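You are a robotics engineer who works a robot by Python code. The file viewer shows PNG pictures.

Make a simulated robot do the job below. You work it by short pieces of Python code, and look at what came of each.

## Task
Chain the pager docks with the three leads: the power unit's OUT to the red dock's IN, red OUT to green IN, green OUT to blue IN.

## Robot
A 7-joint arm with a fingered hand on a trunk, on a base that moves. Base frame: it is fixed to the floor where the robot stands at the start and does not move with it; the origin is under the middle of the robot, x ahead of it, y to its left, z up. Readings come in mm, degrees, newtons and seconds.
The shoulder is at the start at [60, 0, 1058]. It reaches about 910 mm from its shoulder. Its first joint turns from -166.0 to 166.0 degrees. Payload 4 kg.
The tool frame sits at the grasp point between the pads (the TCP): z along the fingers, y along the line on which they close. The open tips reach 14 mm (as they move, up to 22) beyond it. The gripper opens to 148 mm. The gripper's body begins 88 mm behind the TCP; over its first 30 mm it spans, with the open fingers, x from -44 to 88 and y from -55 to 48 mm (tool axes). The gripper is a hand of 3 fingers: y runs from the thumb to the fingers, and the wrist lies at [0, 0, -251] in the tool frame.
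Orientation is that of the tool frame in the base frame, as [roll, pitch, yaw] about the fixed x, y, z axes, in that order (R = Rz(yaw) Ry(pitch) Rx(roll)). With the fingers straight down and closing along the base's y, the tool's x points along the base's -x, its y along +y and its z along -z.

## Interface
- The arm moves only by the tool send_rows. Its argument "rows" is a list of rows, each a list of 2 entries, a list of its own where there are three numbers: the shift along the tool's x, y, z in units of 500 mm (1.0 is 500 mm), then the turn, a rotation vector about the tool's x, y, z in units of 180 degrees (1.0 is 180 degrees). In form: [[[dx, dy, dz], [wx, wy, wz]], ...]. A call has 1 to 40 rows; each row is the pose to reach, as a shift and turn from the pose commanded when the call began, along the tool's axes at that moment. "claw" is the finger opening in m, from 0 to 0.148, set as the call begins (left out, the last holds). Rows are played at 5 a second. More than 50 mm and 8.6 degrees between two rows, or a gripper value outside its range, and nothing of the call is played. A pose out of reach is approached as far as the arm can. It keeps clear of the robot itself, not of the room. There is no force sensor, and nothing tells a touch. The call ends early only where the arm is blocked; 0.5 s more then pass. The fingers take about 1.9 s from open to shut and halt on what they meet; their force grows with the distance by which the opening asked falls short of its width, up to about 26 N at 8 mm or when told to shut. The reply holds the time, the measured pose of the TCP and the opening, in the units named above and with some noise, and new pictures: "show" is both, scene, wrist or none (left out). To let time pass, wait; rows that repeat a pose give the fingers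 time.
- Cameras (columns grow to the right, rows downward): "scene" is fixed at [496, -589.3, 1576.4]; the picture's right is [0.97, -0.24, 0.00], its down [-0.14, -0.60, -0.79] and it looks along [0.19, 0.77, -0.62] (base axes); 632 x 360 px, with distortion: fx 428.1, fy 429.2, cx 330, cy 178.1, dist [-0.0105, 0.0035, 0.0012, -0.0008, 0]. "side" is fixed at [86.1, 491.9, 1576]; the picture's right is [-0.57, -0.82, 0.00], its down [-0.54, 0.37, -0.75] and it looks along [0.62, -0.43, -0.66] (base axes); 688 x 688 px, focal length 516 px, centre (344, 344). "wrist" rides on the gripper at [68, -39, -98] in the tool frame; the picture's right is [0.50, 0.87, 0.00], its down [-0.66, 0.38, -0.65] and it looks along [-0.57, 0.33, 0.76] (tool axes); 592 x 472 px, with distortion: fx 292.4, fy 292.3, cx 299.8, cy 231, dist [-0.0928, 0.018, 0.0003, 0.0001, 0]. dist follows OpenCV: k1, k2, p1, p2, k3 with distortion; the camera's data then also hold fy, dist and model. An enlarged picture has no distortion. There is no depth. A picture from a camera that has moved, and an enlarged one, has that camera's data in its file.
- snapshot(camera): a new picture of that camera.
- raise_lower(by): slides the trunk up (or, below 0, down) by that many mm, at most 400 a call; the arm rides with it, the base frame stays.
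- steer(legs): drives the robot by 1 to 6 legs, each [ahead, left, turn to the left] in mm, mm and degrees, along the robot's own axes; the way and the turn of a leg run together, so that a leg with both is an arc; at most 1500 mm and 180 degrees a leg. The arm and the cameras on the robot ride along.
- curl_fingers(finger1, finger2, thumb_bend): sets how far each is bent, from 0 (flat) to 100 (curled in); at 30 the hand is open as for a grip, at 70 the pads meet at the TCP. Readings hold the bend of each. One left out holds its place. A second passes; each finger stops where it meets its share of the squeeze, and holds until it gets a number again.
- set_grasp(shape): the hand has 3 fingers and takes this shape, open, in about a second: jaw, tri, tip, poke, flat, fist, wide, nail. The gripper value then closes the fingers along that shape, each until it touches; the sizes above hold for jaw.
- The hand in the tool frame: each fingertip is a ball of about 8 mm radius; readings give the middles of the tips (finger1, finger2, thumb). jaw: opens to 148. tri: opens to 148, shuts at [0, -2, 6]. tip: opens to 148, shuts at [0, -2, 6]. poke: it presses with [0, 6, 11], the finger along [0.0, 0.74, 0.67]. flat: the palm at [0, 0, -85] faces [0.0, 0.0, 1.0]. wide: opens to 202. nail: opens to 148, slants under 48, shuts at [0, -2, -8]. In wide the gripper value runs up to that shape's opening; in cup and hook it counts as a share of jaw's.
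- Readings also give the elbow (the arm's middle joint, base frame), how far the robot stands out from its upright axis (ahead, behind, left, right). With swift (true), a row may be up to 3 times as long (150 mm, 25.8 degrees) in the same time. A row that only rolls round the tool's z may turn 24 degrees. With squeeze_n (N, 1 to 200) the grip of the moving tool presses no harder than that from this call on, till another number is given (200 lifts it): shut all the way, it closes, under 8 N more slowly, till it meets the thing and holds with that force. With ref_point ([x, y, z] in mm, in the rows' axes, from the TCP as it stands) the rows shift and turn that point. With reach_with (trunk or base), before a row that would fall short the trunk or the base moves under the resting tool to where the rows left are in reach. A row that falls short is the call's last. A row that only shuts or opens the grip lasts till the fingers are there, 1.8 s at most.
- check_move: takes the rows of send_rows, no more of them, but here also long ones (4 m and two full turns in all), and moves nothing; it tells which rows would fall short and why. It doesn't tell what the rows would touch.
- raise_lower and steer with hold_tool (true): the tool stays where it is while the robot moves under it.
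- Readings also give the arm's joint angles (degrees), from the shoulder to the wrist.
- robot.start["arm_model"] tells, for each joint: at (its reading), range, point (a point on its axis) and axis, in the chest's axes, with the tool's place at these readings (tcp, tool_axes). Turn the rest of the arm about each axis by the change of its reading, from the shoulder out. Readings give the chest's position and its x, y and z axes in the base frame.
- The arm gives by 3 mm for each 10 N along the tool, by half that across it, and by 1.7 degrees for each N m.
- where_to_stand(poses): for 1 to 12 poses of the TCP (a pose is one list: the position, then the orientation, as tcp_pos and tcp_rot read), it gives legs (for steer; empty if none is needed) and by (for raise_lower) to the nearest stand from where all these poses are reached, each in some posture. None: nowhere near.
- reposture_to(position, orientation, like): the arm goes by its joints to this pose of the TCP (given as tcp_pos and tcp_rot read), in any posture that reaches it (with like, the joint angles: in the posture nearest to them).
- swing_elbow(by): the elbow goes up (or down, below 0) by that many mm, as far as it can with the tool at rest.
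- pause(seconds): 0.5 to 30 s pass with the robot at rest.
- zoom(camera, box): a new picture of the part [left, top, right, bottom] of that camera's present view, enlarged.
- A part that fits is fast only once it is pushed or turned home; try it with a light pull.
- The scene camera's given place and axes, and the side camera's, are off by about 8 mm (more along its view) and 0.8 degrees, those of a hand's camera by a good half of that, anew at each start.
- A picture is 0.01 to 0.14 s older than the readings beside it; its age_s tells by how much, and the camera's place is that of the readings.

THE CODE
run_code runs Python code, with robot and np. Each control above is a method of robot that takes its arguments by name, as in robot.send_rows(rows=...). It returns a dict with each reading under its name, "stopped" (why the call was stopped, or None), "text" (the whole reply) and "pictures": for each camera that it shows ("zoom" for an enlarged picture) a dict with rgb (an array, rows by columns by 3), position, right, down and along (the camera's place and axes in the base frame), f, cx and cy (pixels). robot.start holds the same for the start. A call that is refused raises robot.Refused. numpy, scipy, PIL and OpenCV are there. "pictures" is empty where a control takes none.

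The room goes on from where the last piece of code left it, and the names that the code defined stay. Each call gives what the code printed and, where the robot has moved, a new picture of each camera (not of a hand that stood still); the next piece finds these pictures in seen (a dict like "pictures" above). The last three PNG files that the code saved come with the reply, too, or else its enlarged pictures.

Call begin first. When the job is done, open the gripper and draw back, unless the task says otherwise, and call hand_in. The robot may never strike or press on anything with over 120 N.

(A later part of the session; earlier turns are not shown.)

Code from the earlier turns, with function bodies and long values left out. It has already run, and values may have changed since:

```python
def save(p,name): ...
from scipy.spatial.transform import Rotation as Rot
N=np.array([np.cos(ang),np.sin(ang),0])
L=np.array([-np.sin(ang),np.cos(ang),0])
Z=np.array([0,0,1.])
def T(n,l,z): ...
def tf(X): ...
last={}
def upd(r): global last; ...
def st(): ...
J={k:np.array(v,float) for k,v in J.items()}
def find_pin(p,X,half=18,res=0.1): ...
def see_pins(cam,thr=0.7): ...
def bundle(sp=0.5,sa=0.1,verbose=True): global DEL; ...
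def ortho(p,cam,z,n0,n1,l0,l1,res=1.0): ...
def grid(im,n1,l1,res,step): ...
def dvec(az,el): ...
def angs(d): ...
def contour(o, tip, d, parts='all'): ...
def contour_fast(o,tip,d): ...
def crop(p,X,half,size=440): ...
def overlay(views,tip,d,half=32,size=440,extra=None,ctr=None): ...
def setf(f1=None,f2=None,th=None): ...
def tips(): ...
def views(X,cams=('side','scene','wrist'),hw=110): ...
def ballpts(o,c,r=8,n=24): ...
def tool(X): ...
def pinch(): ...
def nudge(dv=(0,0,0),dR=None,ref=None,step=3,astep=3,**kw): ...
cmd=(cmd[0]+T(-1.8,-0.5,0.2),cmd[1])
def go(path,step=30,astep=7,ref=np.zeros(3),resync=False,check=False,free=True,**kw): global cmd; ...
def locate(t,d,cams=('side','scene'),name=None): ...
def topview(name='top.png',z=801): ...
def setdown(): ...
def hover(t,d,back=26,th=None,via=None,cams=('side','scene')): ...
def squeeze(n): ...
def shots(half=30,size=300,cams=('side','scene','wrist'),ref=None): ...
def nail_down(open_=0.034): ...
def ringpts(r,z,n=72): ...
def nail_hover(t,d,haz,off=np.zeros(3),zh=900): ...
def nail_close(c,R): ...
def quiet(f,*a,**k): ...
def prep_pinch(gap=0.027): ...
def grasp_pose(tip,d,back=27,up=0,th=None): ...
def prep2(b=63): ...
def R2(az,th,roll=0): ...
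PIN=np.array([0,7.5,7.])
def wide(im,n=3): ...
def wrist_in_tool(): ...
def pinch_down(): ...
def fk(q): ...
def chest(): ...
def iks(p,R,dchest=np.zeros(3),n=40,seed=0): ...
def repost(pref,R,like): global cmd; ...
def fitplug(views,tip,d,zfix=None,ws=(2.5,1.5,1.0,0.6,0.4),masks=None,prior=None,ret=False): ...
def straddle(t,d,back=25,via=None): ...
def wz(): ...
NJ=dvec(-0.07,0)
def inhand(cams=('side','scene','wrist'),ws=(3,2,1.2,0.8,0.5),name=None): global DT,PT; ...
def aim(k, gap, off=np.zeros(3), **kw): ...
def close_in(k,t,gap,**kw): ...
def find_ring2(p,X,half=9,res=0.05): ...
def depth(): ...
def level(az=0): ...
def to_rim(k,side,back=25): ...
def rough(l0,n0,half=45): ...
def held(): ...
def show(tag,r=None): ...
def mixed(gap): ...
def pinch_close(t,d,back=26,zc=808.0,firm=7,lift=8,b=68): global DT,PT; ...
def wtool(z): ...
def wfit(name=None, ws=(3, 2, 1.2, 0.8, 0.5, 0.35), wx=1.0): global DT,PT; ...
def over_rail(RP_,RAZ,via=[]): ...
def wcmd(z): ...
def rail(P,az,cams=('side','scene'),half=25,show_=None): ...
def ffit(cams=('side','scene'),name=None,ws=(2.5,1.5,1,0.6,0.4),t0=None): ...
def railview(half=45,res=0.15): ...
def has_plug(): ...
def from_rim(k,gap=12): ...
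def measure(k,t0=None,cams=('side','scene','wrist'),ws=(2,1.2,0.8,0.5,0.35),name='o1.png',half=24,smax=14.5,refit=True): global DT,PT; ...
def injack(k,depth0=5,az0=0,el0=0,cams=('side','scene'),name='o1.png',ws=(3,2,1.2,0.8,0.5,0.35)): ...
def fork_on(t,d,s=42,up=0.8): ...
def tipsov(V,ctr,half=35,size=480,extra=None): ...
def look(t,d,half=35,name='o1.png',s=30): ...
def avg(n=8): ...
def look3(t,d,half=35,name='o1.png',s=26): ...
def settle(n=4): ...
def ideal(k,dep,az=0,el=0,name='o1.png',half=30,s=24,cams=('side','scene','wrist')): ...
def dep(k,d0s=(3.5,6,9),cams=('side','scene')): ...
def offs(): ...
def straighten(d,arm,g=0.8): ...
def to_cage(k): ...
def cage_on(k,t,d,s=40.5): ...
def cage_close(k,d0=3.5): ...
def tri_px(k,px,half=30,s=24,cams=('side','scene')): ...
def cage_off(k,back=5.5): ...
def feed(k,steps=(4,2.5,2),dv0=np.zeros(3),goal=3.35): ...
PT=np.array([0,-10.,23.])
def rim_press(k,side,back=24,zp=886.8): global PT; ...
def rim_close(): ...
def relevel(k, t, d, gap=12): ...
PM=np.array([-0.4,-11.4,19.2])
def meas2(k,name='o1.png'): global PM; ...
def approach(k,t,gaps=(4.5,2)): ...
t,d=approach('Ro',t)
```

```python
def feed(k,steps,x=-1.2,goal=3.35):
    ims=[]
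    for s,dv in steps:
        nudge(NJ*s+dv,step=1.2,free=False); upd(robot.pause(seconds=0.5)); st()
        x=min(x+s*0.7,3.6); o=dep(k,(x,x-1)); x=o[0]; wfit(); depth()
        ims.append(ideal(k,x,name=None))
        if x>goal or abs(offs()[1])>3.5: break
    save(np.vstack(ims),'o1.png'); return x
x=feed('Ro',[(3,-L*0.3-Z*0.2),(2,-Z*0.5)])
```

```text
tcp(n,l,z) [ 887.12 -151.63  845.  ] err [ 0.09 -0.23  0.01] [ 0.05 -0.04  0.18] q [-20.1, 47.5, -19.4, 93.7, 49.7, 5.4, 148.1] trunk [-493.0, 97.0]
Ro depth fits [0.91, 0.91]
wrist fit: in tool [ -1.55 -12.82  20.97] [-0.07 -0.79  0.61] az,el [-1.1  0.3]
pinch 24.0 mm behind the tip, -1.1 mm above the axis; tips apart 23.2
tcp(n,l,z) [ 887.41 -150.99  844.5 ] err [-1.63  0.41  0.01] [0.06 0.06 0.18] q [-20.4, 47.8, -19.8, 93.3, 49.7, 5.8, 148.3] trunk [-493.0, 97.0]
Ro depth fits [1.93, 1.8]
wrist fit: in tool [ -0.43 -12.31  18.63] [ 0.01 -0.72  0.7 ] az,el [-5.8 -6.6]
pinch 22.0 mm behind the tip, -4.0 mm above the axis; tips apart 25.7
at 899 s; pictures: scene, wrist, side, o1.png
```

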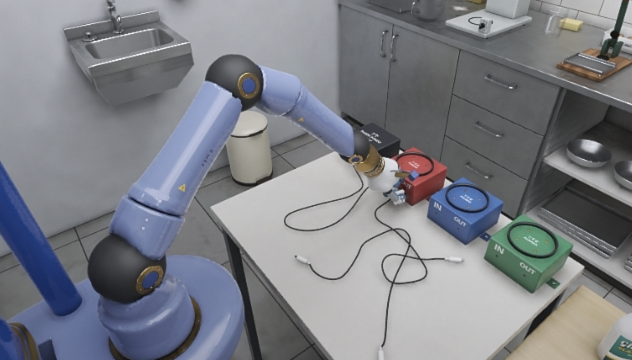

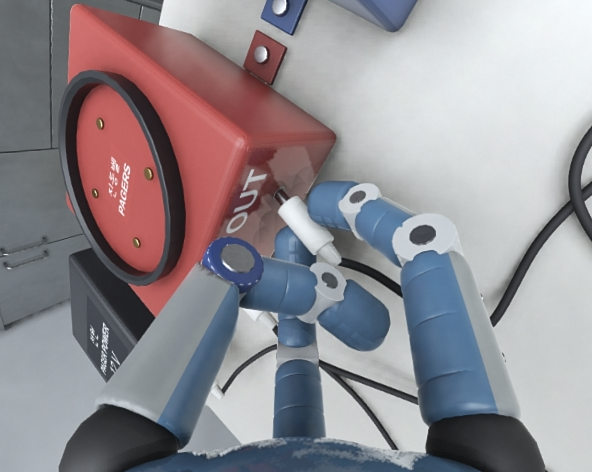

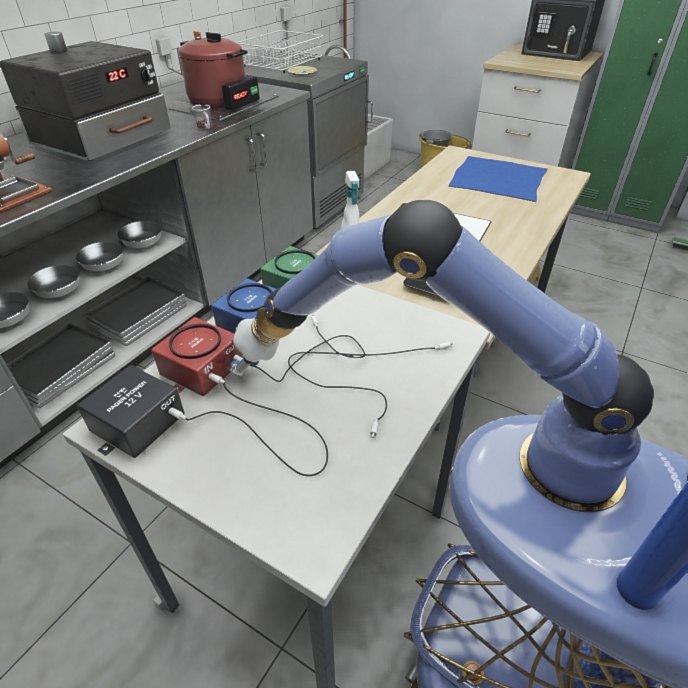

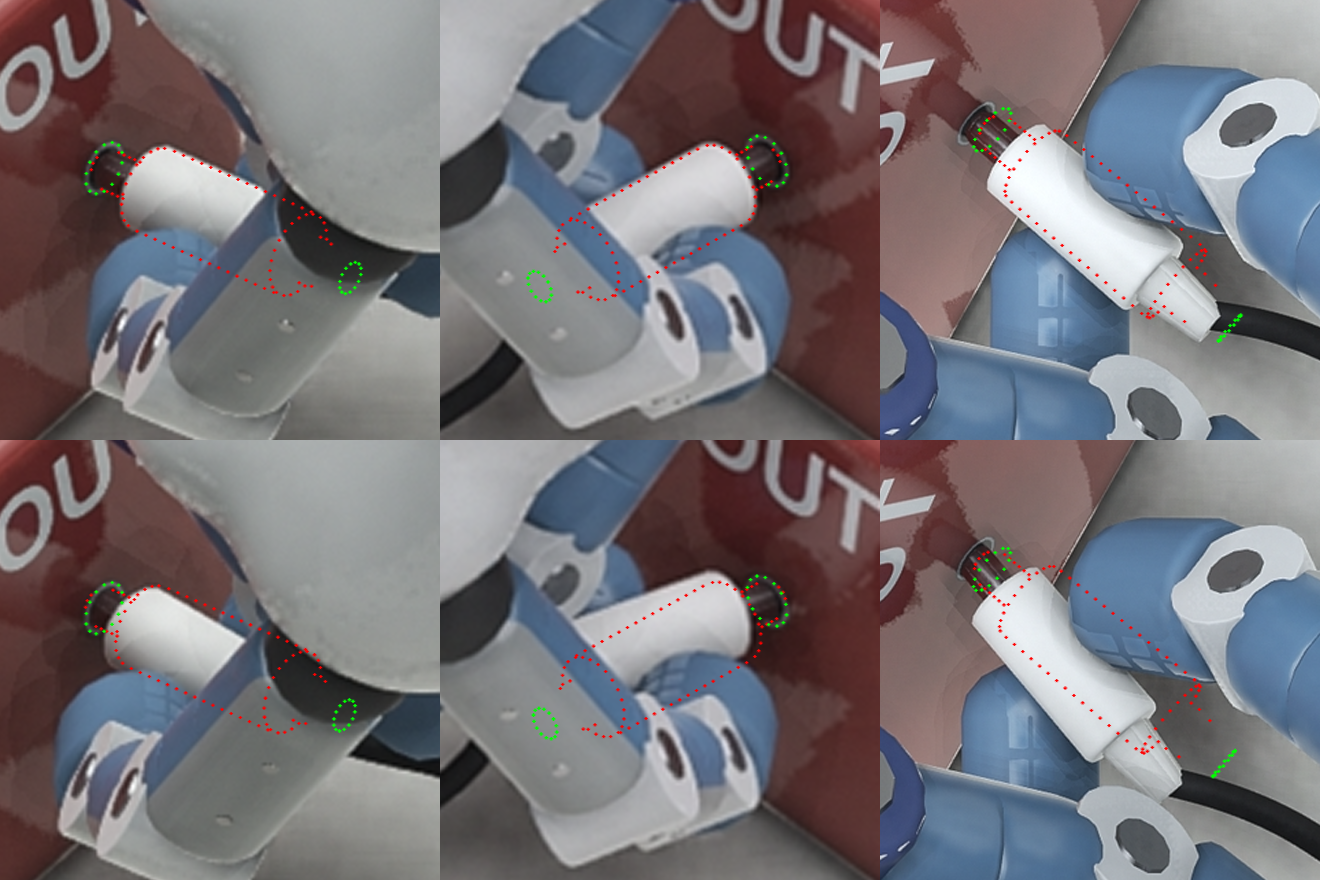

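```python
squeeze(7); setf(68,68)
nudge(-NJ*14,step=2,free=False); upd(robot.pause(seconds=0.5)); st()
a=wfit(); depth()
t,d,im=ffit(); save(np.hstack([im,a]),'o1.png')
```

```text
bend [66.0, 67.0, 100.0] tips [[12.3, 6.1, 7.1], [-11.1, 6.8, 6.1], [0.7, 27.9, -40.4]]
tcp(n,l,z) [ 874.46 -152.78  844.1 ] err [-0.58 -1.39 -0.39] [ 0.05 -0.04  0.18] q [-18.6, 45.7, -16.5, 96.8, 49.7, 2.9, 146.6] trunk [-493.0, 97.0]
wrist fit: in tool [ -0.65 -11.91  19.49] [-0.07 -0.73  0.68] az,el [-1.5 -5.1]
pinch 22.3 mm behind the tip, -3.1 mm above the axis; tips apart 23.4
fixed fit [ 894.25 -153.61  835.19] [-1.8 -5. ] minus expected [-2.1 -0.8 -1.2]
at 903 s; pictures: scene, wrist, side, o1.png
```

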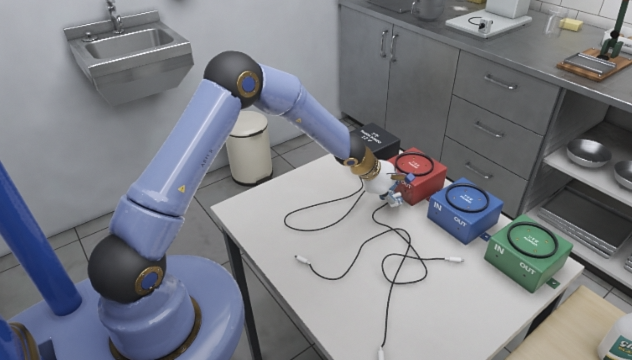

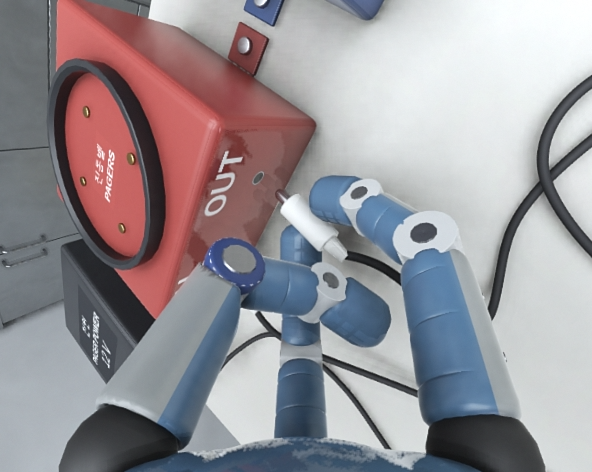

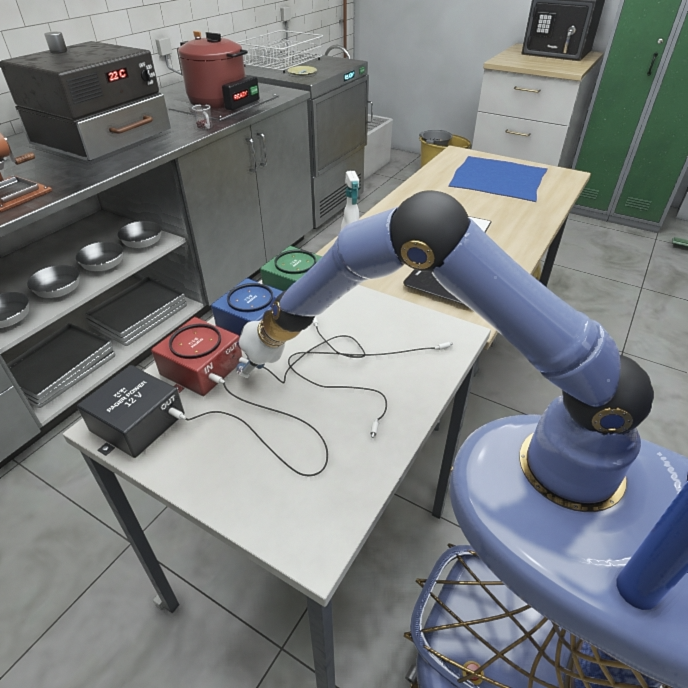

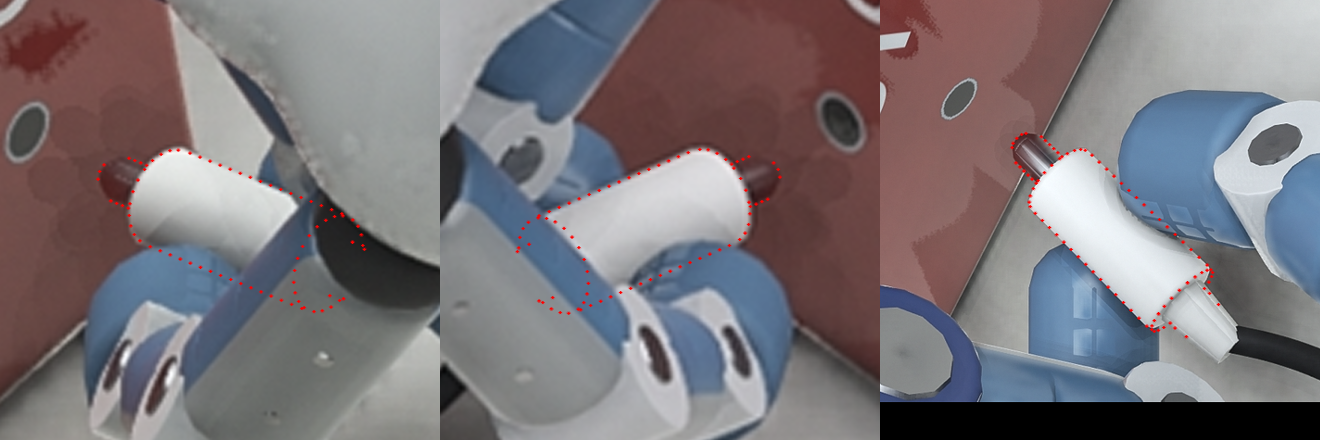

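```python
rim_press('R',-1,back=25,zp=885.0)
nudge(Z*(887.4-(cmd[0]+cmd[1]@PIN)[2])-N*3.5,step=1.2,free=False); upd(robot.pause(seconds=0.5)); st()
PT=PT+np.array([0,-0.7,4.0]); a=wfit(); depth()
t,d,im=ffit(); print('tips',[tf(cmd[0]+cmd[1]@np.array(x)) for x in last['fingertips'][:2]]); print('TH',np.degrees(np.arccos(-cmd[1][2,2])))
save(np.hstack([im,a]),'o1.png')
```

```text
every row is in reach
fingertips at the last pose, as now bent (base frame): [[963.0, 231.0, 889.0], [954.0, 253.0, 889.0], [913.0, 226.0, 909.0]]
tcp(n,l,z) [ 974.88 -167.94  898.6 ] err [ 0.25 -0.27  0.41] [ 0.04 -0.12 -0.  ] q [-19.4, 54.8, -27.6, 73.4, 48.7, 16.5, 152.3] trunk [-493.0, 97.0]
wrist fit: in tool [ -0.79 -12.41  18.71] [-0.08 -0.75  0.66] az,el [0.6 1.9]
pinch 22.2 mm behind the tip, -3.3 mm above the axis; tips apart 23.4
fixed fit [ 994.19 -168.74  892.36] [0.5 2.1] minus expected [-2.28 -0.44 -0.6 ]
axis at the pinch [ 972.21 -168.94  891.55]
tcp(n,l,z) [ 974.16 -167.83  895.8 ] err [-0.47 -0.65  0.57] [ 0.04 -0.12 -0.  ] q [-19.3, 55.0, -27.3, 73.3, 48.8, 16.2, 152.1] trunk [-493.0, 97.0]
[67.0, 67.0, 100.0] [[12.3, 6.1, 7.1], [-11.1, 6.8, 6.1], [0.7, 27.9, -40.4]]
bend [66.0, 67.0, 100.0] tips [[15.2, 4.7, 5.6], [-11.1, 6.8, 6.1], [0.6, 28.6, -39.2]]
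tcp(n,l,z) [ 974.06 -167.79  895.8 ] err [-0.56 -0.61  0.57] [ 0.04 -0.12 -0.  ] q [-19.3, 55.0, -27.3, 73.4, 48.8, 16.2, 152.1] trunk [-493.0, 97.0]
wrist fit: in tool [  0.35 -12.33  17.59] [-0.1  -0.72  0.68] az,el [ 1.7 -0.3]
pinch 21.3 mm behind the tip, -3.9 mm above the axis; tips apart 26.3
fixed fit [ 993.6  -169.48  890.63] [ 1.4 -0.3] minus expected [-1.97 -0.58 -0.14]
tips [array([ 974.  , -182.34,  887.87]), array([ 974.55, -156.01,  886.18])]
tcp(n,l,z) [ 971.08 -166.14  897.2 ] err [-0.05  1.05 -0.43] [ 0.04 -0.12 -0.  ] q [-19.5, 54.2, -27.1, 74.4, 48.9, 15.8, 151.7] trunk [-493.0, 97.0]
wrist fit: in tool [  4.   -12.59  16.28] [ 0.04 -0.78  0.62] az,el [-6.   4.8]
pinch 22.5 mm behind the tip, -4.7 mm above the axis; tips apart 24.0
fixed fit [ 988.84 -172.43  895.73] [-3.2  4.9] minus expected [-2.28  0.08  1.44]
tips [array([ 966.71, -181.77,  886.3 ]), array([ 971.79, -158.07,  889.25])]
TH 42.980838643314726
at 915 s; pictures: scene, wrist, side, o1.png
```

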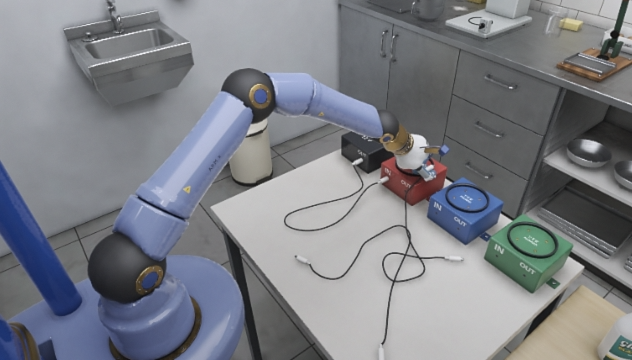

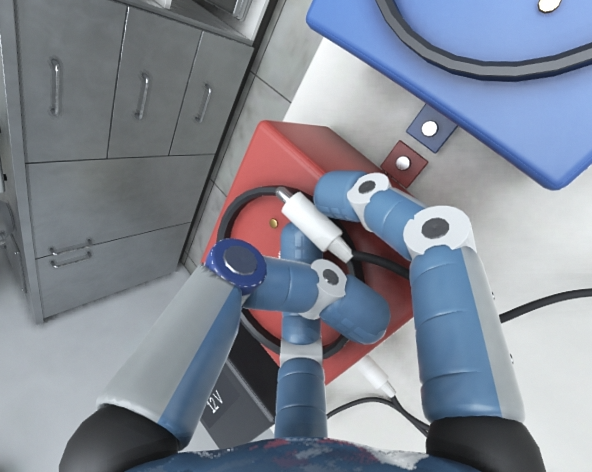

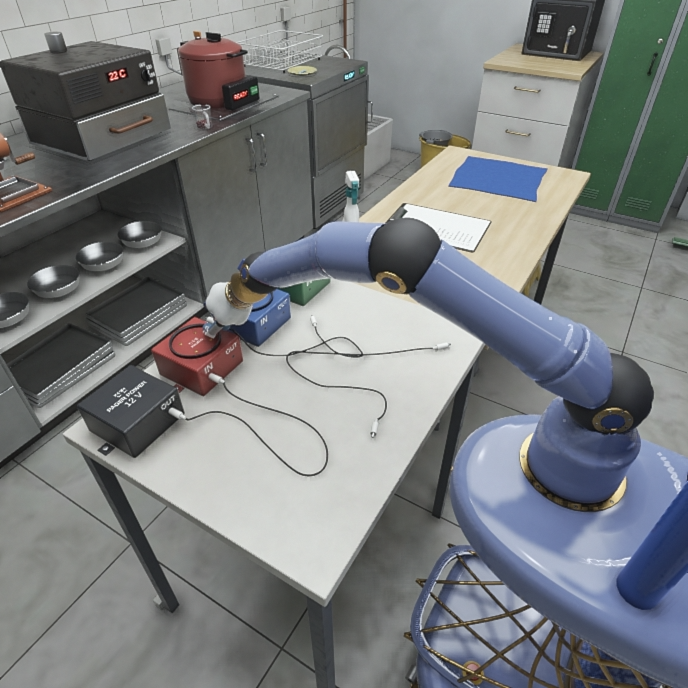

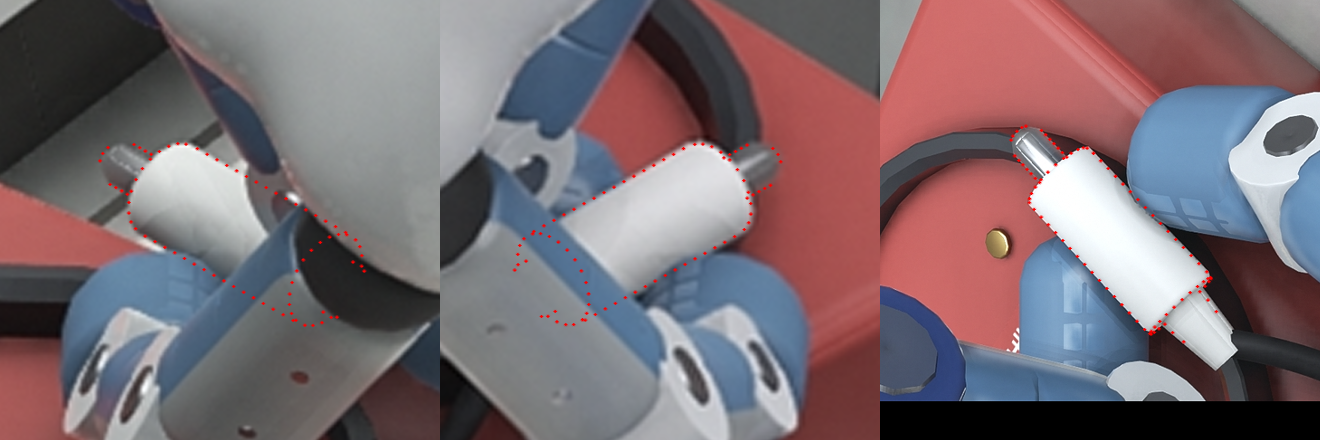

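```python
print(last['bend'],last['fingertips'])
nudge(Z*(884.0-(cmd[0]+cmd[1]@PIN)[2]),step=1.2,free=False)
setf(f2=66.0); setf(66.0,66.0); 
PT=np.array([1,-12.3,17.5]); a=wfit(); depth()
t,d,im=ffit(); print('tips',[tf(cmd[0]+cmd[1]@np.array(x)) for x in last['fingertips'][:2]])
save(np.hstack([im,a]),'o1.png')
```

```text
[64.0, 68.0, 100.0] [[14.9, 10.2, 5.9], [-9.1, 5.7, 6.2], [-0.8, 26.2, -40.5]]
bend [65.0, 67.0, 100.0] tips [[15.8, 6.9, 6.4], [-12.1, 7.9, 4.6], [0.4, 29.1, -38.2]]
bend [66.0, 66.0, 100.0] tips [[14.3, 7.2, 6.2], [-13.5, 7.7, 5.5], [0.2, 27.8, -39.2]]
wrist fit: in tool [-0.98 -9.6  16.3 ] [-0.09 -0.71  0.7 ] az,el [ 1.5 -1.6]
pinch 19.5 mm behind the tip, -4.6 mm above the axis; tips apart 27.8
fixed fit [ 988.16 -167.6   888.09] [ 1.4 -1.9] minus expected [-1.13 -0.21 -0.76]
tips [array([ 969.14, -181.34,  884.73]), array([ 970.14, -153.55,  885.02])]
at 919 s; pictures: scene, wrist, side, o1.png
```

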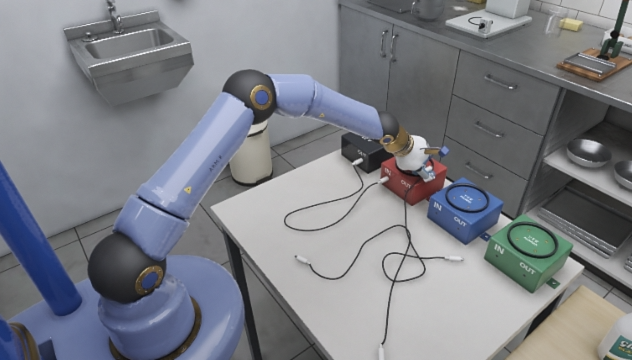

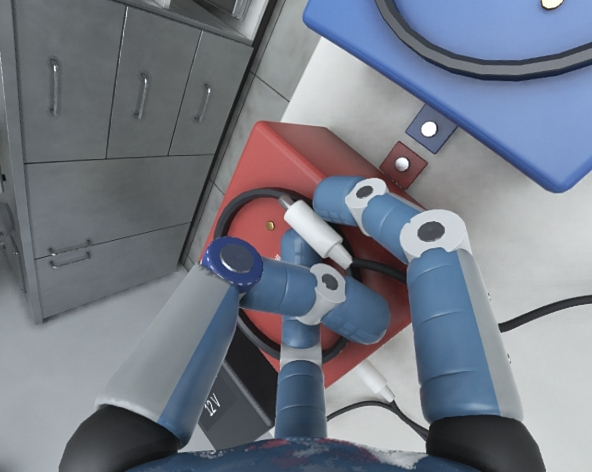

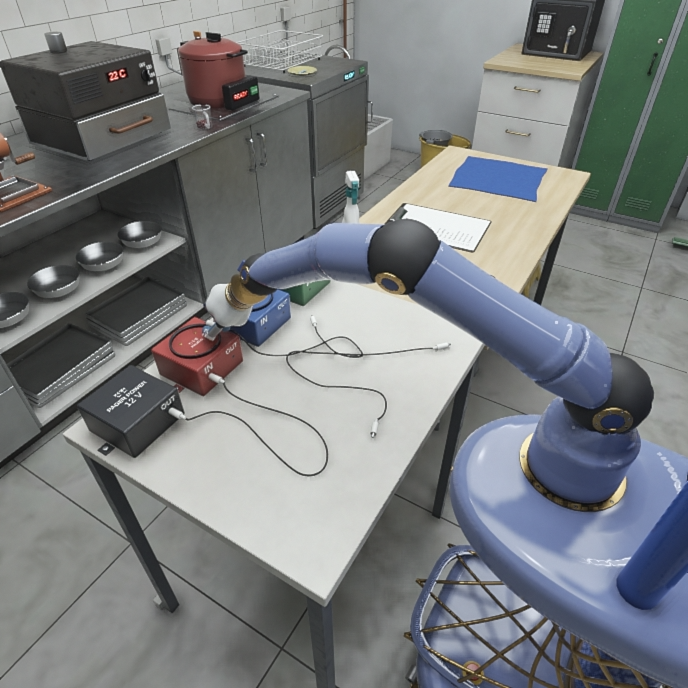

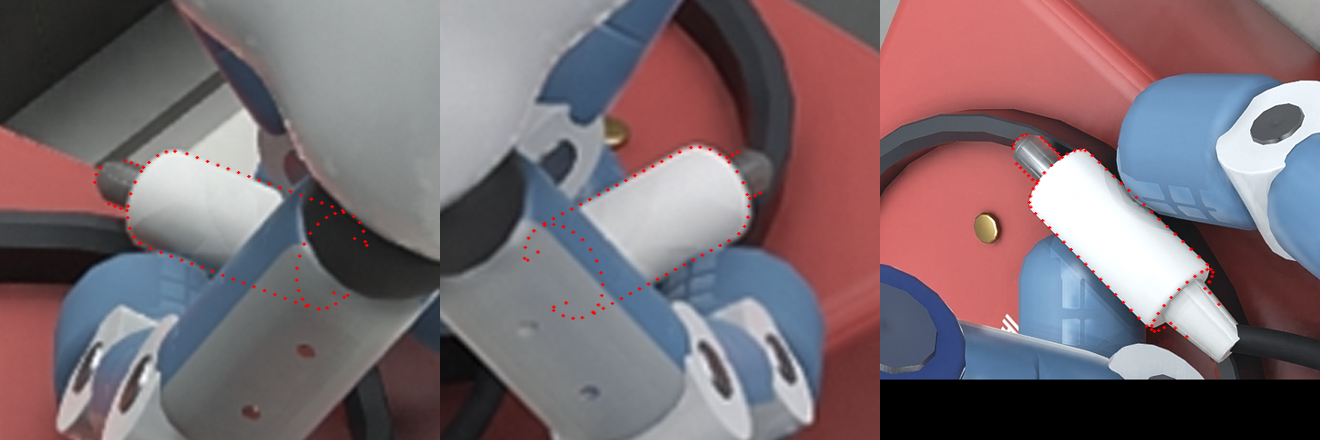

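```python
tw=cmd[0]+cmd[1]@PT
nudge(-N*7-L*0.2,step=2,free=False); nudge(Z*(887.4-(cmd[0]+cmd[1]@PIN)[2]),step=1.2,free=False); upd(robot.pause(seconds=0.5)); st()
PT=(tw-cmd[0])@cmd[1]; a=wfit(); depth()
t,d,im=ffit(); print('tips',[tf(cmd[0]+cmd[1]@np.array(x)) for x in last['fingertips'][:2]])
save(np.hstack([im,a]),'o1.png')
```

```text
tcp(n,l,z) [ 963.34 -168.27  897.5 ] err [-0.79 -0.89 -0.13] [ 0.04 -0.12 -0.  ] q [-19.2, 52.9, -25.9, 76.7, 49.2, 14.4, 150.4] trunk [-493.0, 97.0]
wrist fit: in tool [-3.02 -9.42 19.98] [-0.17 -0.62  0.76] az,el [ 6.1 -7.6]
pinch 21.7 mm behind the tip, -4.4 mm above the axis; tips apart 26.8
fixed fit [ 982.95 -166.65  889.39] [ 6. -8.] minus expected [-1.86 -0.96 -0.07]
tips [array([ 962.17, -181.14,  887.99]), array([ 963.51, -154.37,  887.98])]
at 922 s; pictures: scene, wrist, side, o1.png
```

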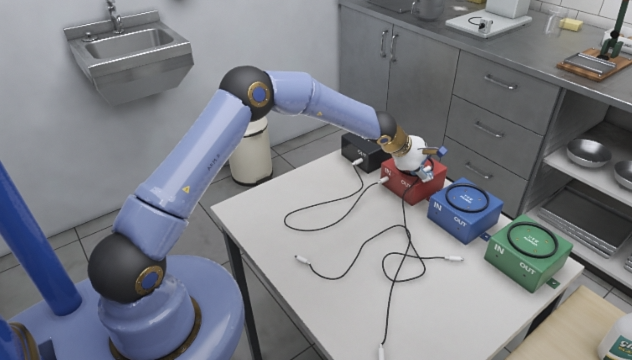

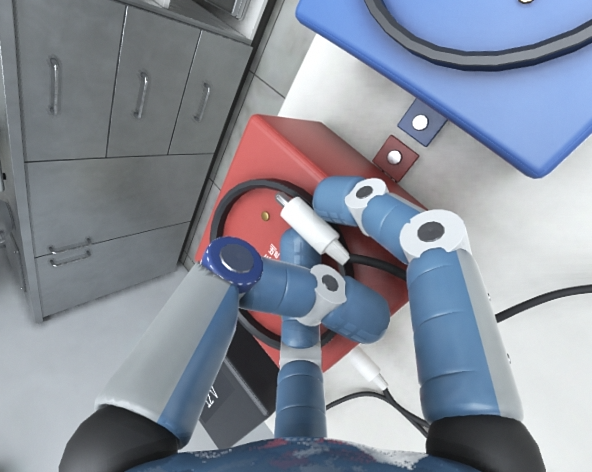

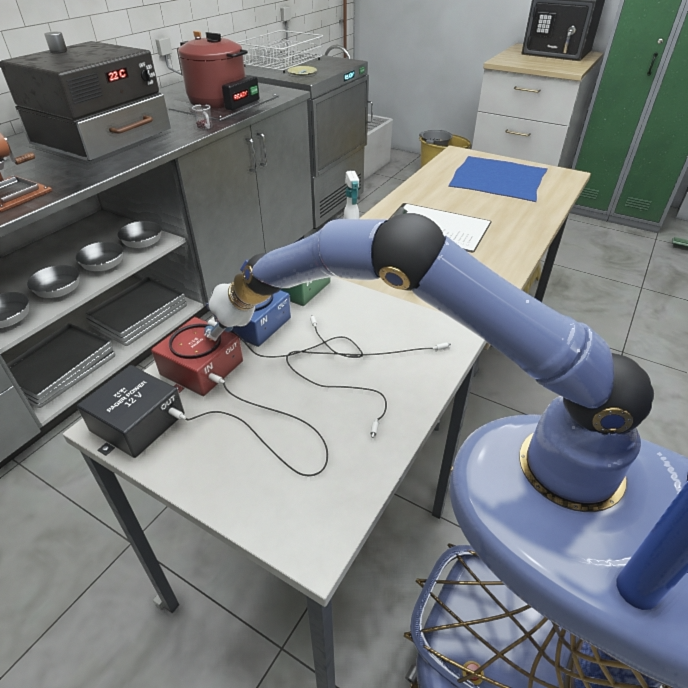

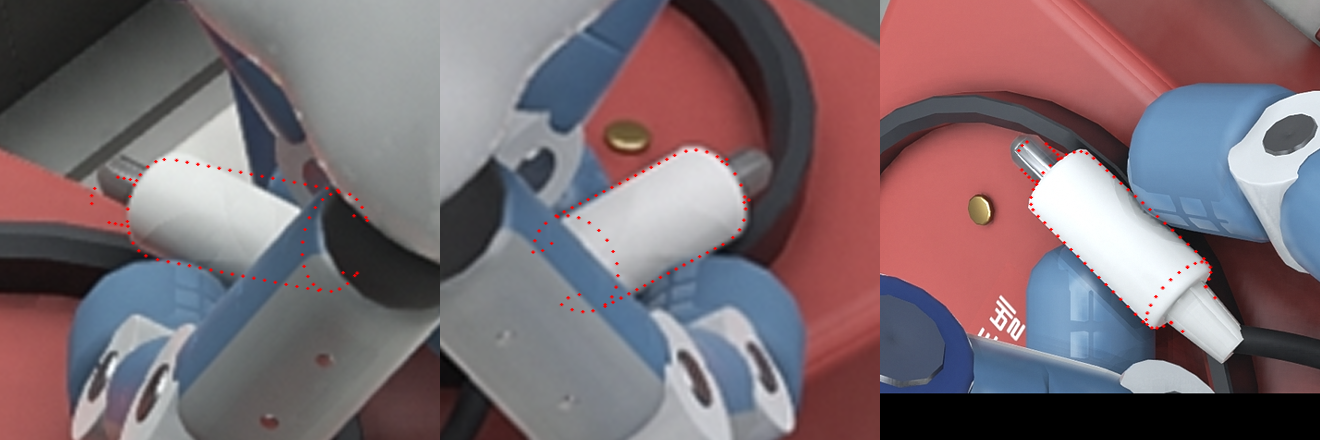

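```python
nudge(N*14+L*0.4,step=2,free=False); nudge(Z*(884.3-(cmd[0]+cmd[1]@PIN)[2]),step=1.2,free=False); upd(robot.pause(seconds=0.5)); st()
PT=np.array([-1,-10.3,17.5]); DT=np.array([-0.09,-0.71,0.7]); a0=wfit(); depth(); t,d,im0=ffit()
setf(65.4,65.4); setf(65.4,65.4)
a=wfit(); depth(); t,d,im=ffit(); print('tips',[tf(cmd[0]+cmd[1]@np.array(x)) for x in last['fingertips'][:2]])
save(np.vstack([np.hstack([im0,a0]),np.hstack([im,a])]),'o1.png')
```

```text
tcp(n,l,z) [ 978.61 -167.41  894.7 ] err [ 0.49 -0.43  0.17] [ 0.04 -0.12 -0.  ] q [-19.5, 55.8, -28.0, 72.1, 49.0, 16.9, 152.7] trunk [-493.0, 97.0]
wrist fit: in tool [ -1.4  -10.72  17.5 ] [-0.11 -0.71  0.7 ] az,el [ 2.5 -1.7]
pinch 21.0 mm behind the tip, -4.8 mm above the axis; tips apart 26.8
fixed fit [ 996.03 -166.65  888.17] [ 2.7 -2. ] minus expected [-1.92  0.22 -0.87]
bend [65.0, 65.0, 100.0] tips [[13.9, 7.3, 6.3], [-14.8, 8.5, 5.1], [0.1, 28.8, -39.2]]
bend [65.0, 65.0, 100.0] tips [[13.9, 7.3, 6.3], [-14.8, 8.5, 5.1], [0.1, 28.8, -39.2]]
wrist fit: in tool [-0.92 -8.49 15.58] [-0.13 -0.7   0.7 ] az,el [ 3.9 -1.5]
pinch 18.5 mm behind the tip, -4.5 mm above the axis; tips apart 28.7
fixed fit [ 993.04 -167.02  888.22] [ 3.8 -1.6] minus expected [-1.95  0.14 -0.71]
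tips [array([ 976.17, -180.74,  884.89]), array([ 976.38, -151.99,  885.07])]
at 928 s; pictures: scene, wrist, side, o1.png
```

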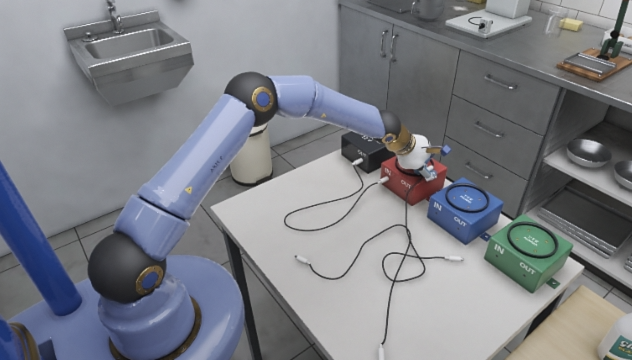

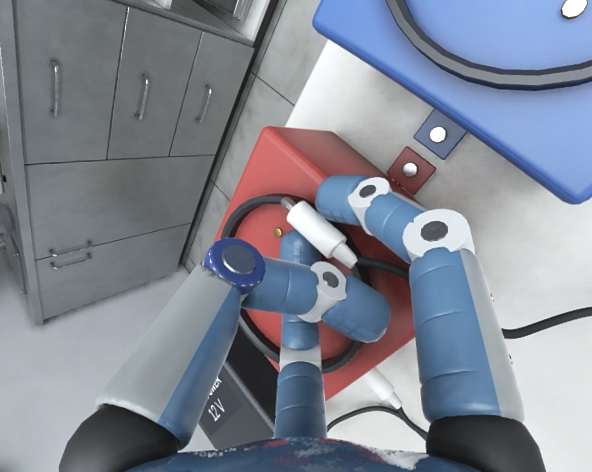

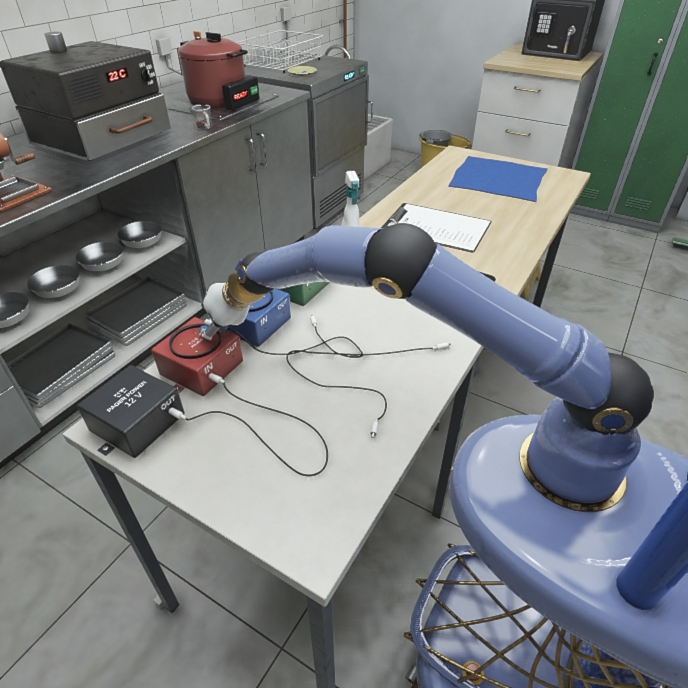

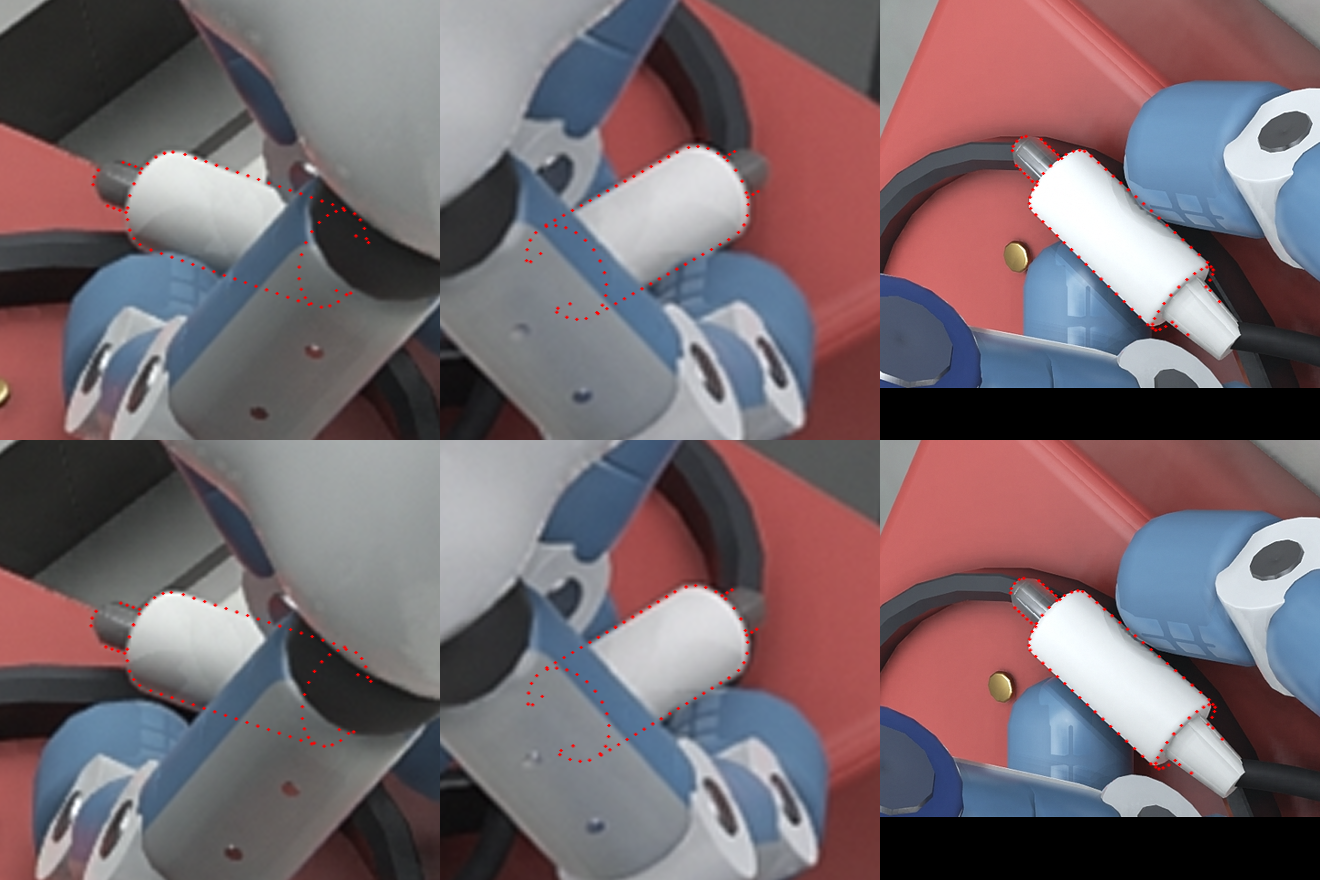

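```python
tw=cmd[0]+cmd[1]@PT
nudge(-N*9-L*0.8,step=2,free=False); nudge(Z*(887.4-(cmd[0]+cmd[1]@PIN)[2]),step=1.2,free=False); upd(robot.pause(seconds=0.5)); st()
PT=(tw-N*1.5-cmd[0])@cmd[1]; a=wfit(ws=(4,3,2,1.2,0.8,0.5,0.35)); depth()
t,d,im=ffit(); print('tips',[tf(cmd[0]+cmd[1]@np.array(x)) for x in last['fingertips'][:2]])
save(np.hstack([im,a]),'o1.png')
```

```text
tcp(n,l,z) [ 968.94 -167.26  898.2 ] err [-0.19  0.52  0.57] [ 0.04 -0.12 -0.  ] q [-19.4, 53.8, -26.8, 75.1, 49.2, 15.4, 151.1] trunk [-493.0, 97.0]
wrist fit: in tool [-2.74 -7.78 22.18] [-0.15 -0.64  0.75] az,el [ 5.  -6.2]
pinch 23.7 mm behind the tip, -1.4 mm above the axis; tips apart 30.0
fixed fit [ 987.55 -167.24  887.04] [ 5.1 -6.3] minus expected [-2.53 -0.86  0.32]
tips [array([ 965.52, -182.73,  887.76]), array([ 967.38, -152.79,  888.17])]
at 930 s; pictures: scene, wrist, side, o1.png
```

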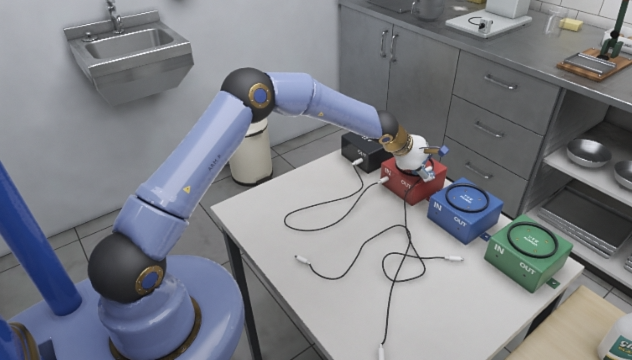

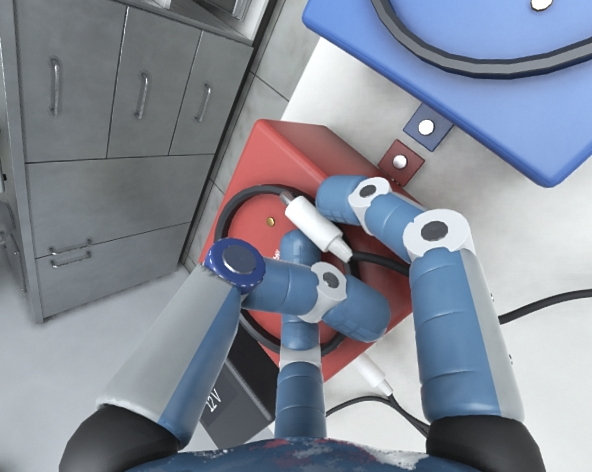

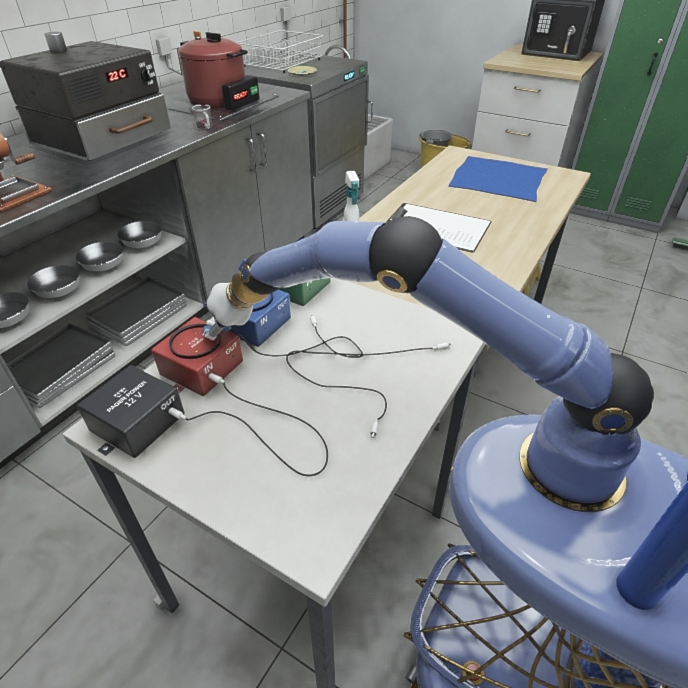

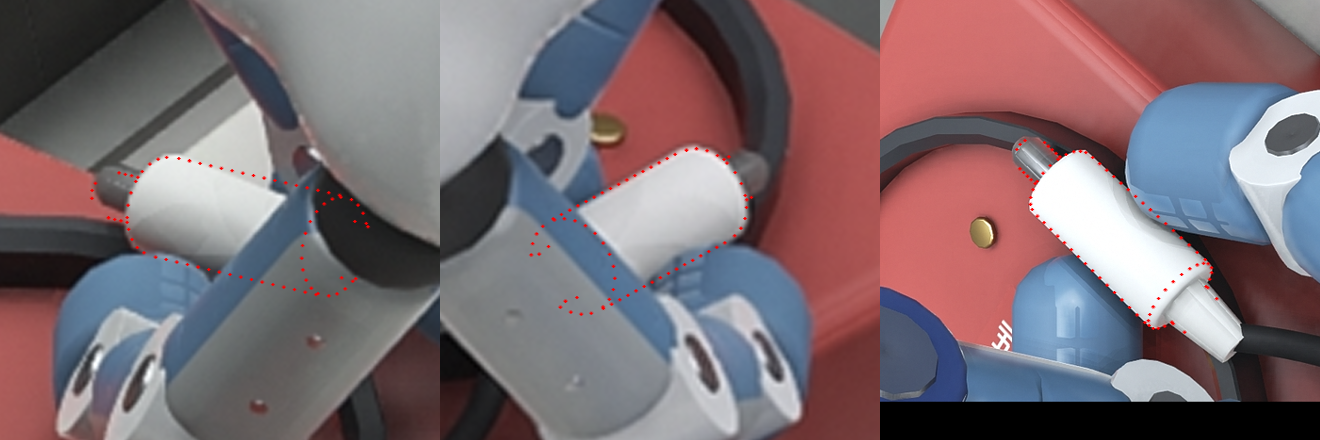

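```python
d=dvec(2,0); t=T(987.5,-168,888.8)
V=views(t-d*12,cams=('side','scene'),hw=90)
t,d=fitplug(V,t,d,ws=(2,1.2,0.8,0.5,0.35),masks=[lambda P,K:((t-P)@NJ<22)]*2,prior=lambda tt,dd:np.tile((dd-dvec(2,0))*4,3))
print(tf(t),np.round(angs(d),1),'axis at the pinch',tf(t-d*21.5))
PT=(t-cmd[0])@cmd[1]; DT=d@cmd[1]; a=wfit(ws=(1.5,1,0.6,0.4)); depth()
save(np.hstack([overlay(V,t,d,half=26),a]),'o1.png')
```

```text
[ 987.64 -168.1   888.22] [ 1.  -1.4] axis at the pinch [ 966.15 -168.45  888.74]
wrist fit: in tool [-1.28 -9.18 20.23] [-0.1  -0.71  0.7 ] az,el [ 2.  -1.3]
pinch 23.2 mm behind the tip, -1.7 mm above the axis; tips apart 30.0
at 930 s; pictures: o1.png
```

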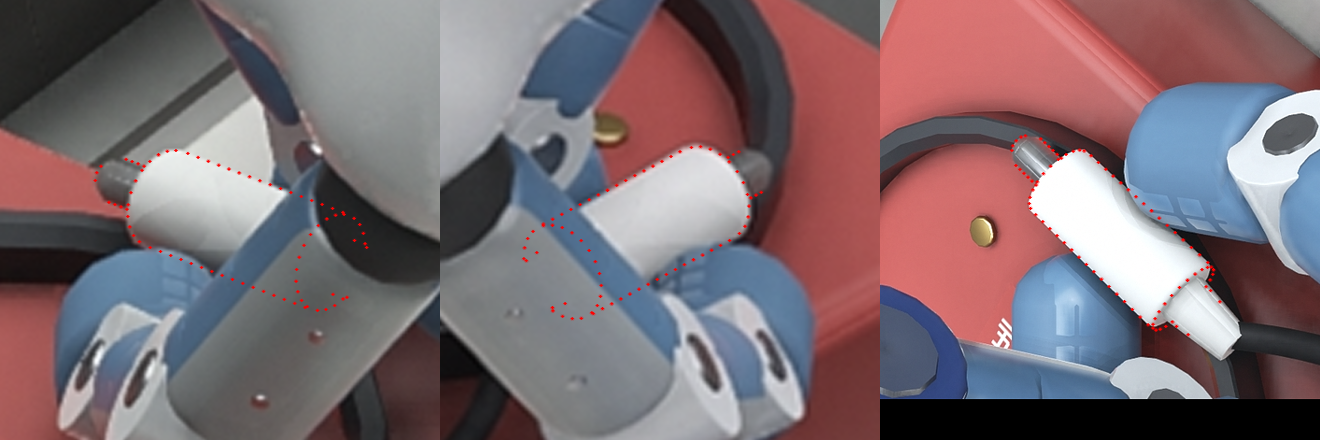

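```python
nudge(Z*0.3,free=False)
setf(67,67); setf(67.6,67.6); squeeze(30); setf(68.3,68.3); wfit(); depth()
nudge(Z*7,step=2.5,free=False); upd(robot.pause(seconds=0.5)); st(); print(last['bend'],last['fingertips']); a=wfit(); depth()
t,d,im=ffit(); save(np.hstack([im,a]),'o1.png')
```

```text
bend [67.0, 67.0, 100.0] tips [[11.9, 6.7, 5.6], [-12.6, 5.6, 5.8], [0.4, 28.3, -40.0]]
bend [66.0, 66.0, 100.0] tips [[13.3, 7.5, 6.3], [-12.4, 8.1, 5.9], [0.3, 27.5, -41.9]]
bend [67.0, 67.0, 100.0] tips [[11.6, 6.8, 7.2], [-10.6, 5.9, 6.2], [0.8, 27.5, -41.3]]
wrist fit: in tool [ -1.16 -11.4   19.96] [-0.11 -0.71  0.69] az,el [ 2.2 -1. ]
pinch 22.0 mm behind the tip, -2.8 mm above the axis; tips apart 22.2
tcp(n,l,z) [ 968.96 -168.69  905.2 ] err [-0.17 -0.91  0.27] [ 0.04 -0.12 -0.  ] q [-19.8, 53.3, -27.7, 75.0, 48.9, 16.4, 151.7] trunk [-493.0, 97.0]
[67.0, 67.0, 100.0] [[10.9, 5.1, 6.5], [-11.3, 5.9, 5.3], [0.8, 27.5, -41.3]]
wrist fit: in tool [ -3.91 -12.31  17.92] [-0.17 -0.75  0.64] az,el [6.2 2.5]
pinch 21.7 mm behind the tip, -2.4 mm above the axis; tips apart 22.2
fixed fit [ 988.99 -165.81  899.38] [6.1 2.5] minus expected [-1.57 -0.54 -0.86]
at 936 s; pictures: scene, wrist, side, o1.png
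```

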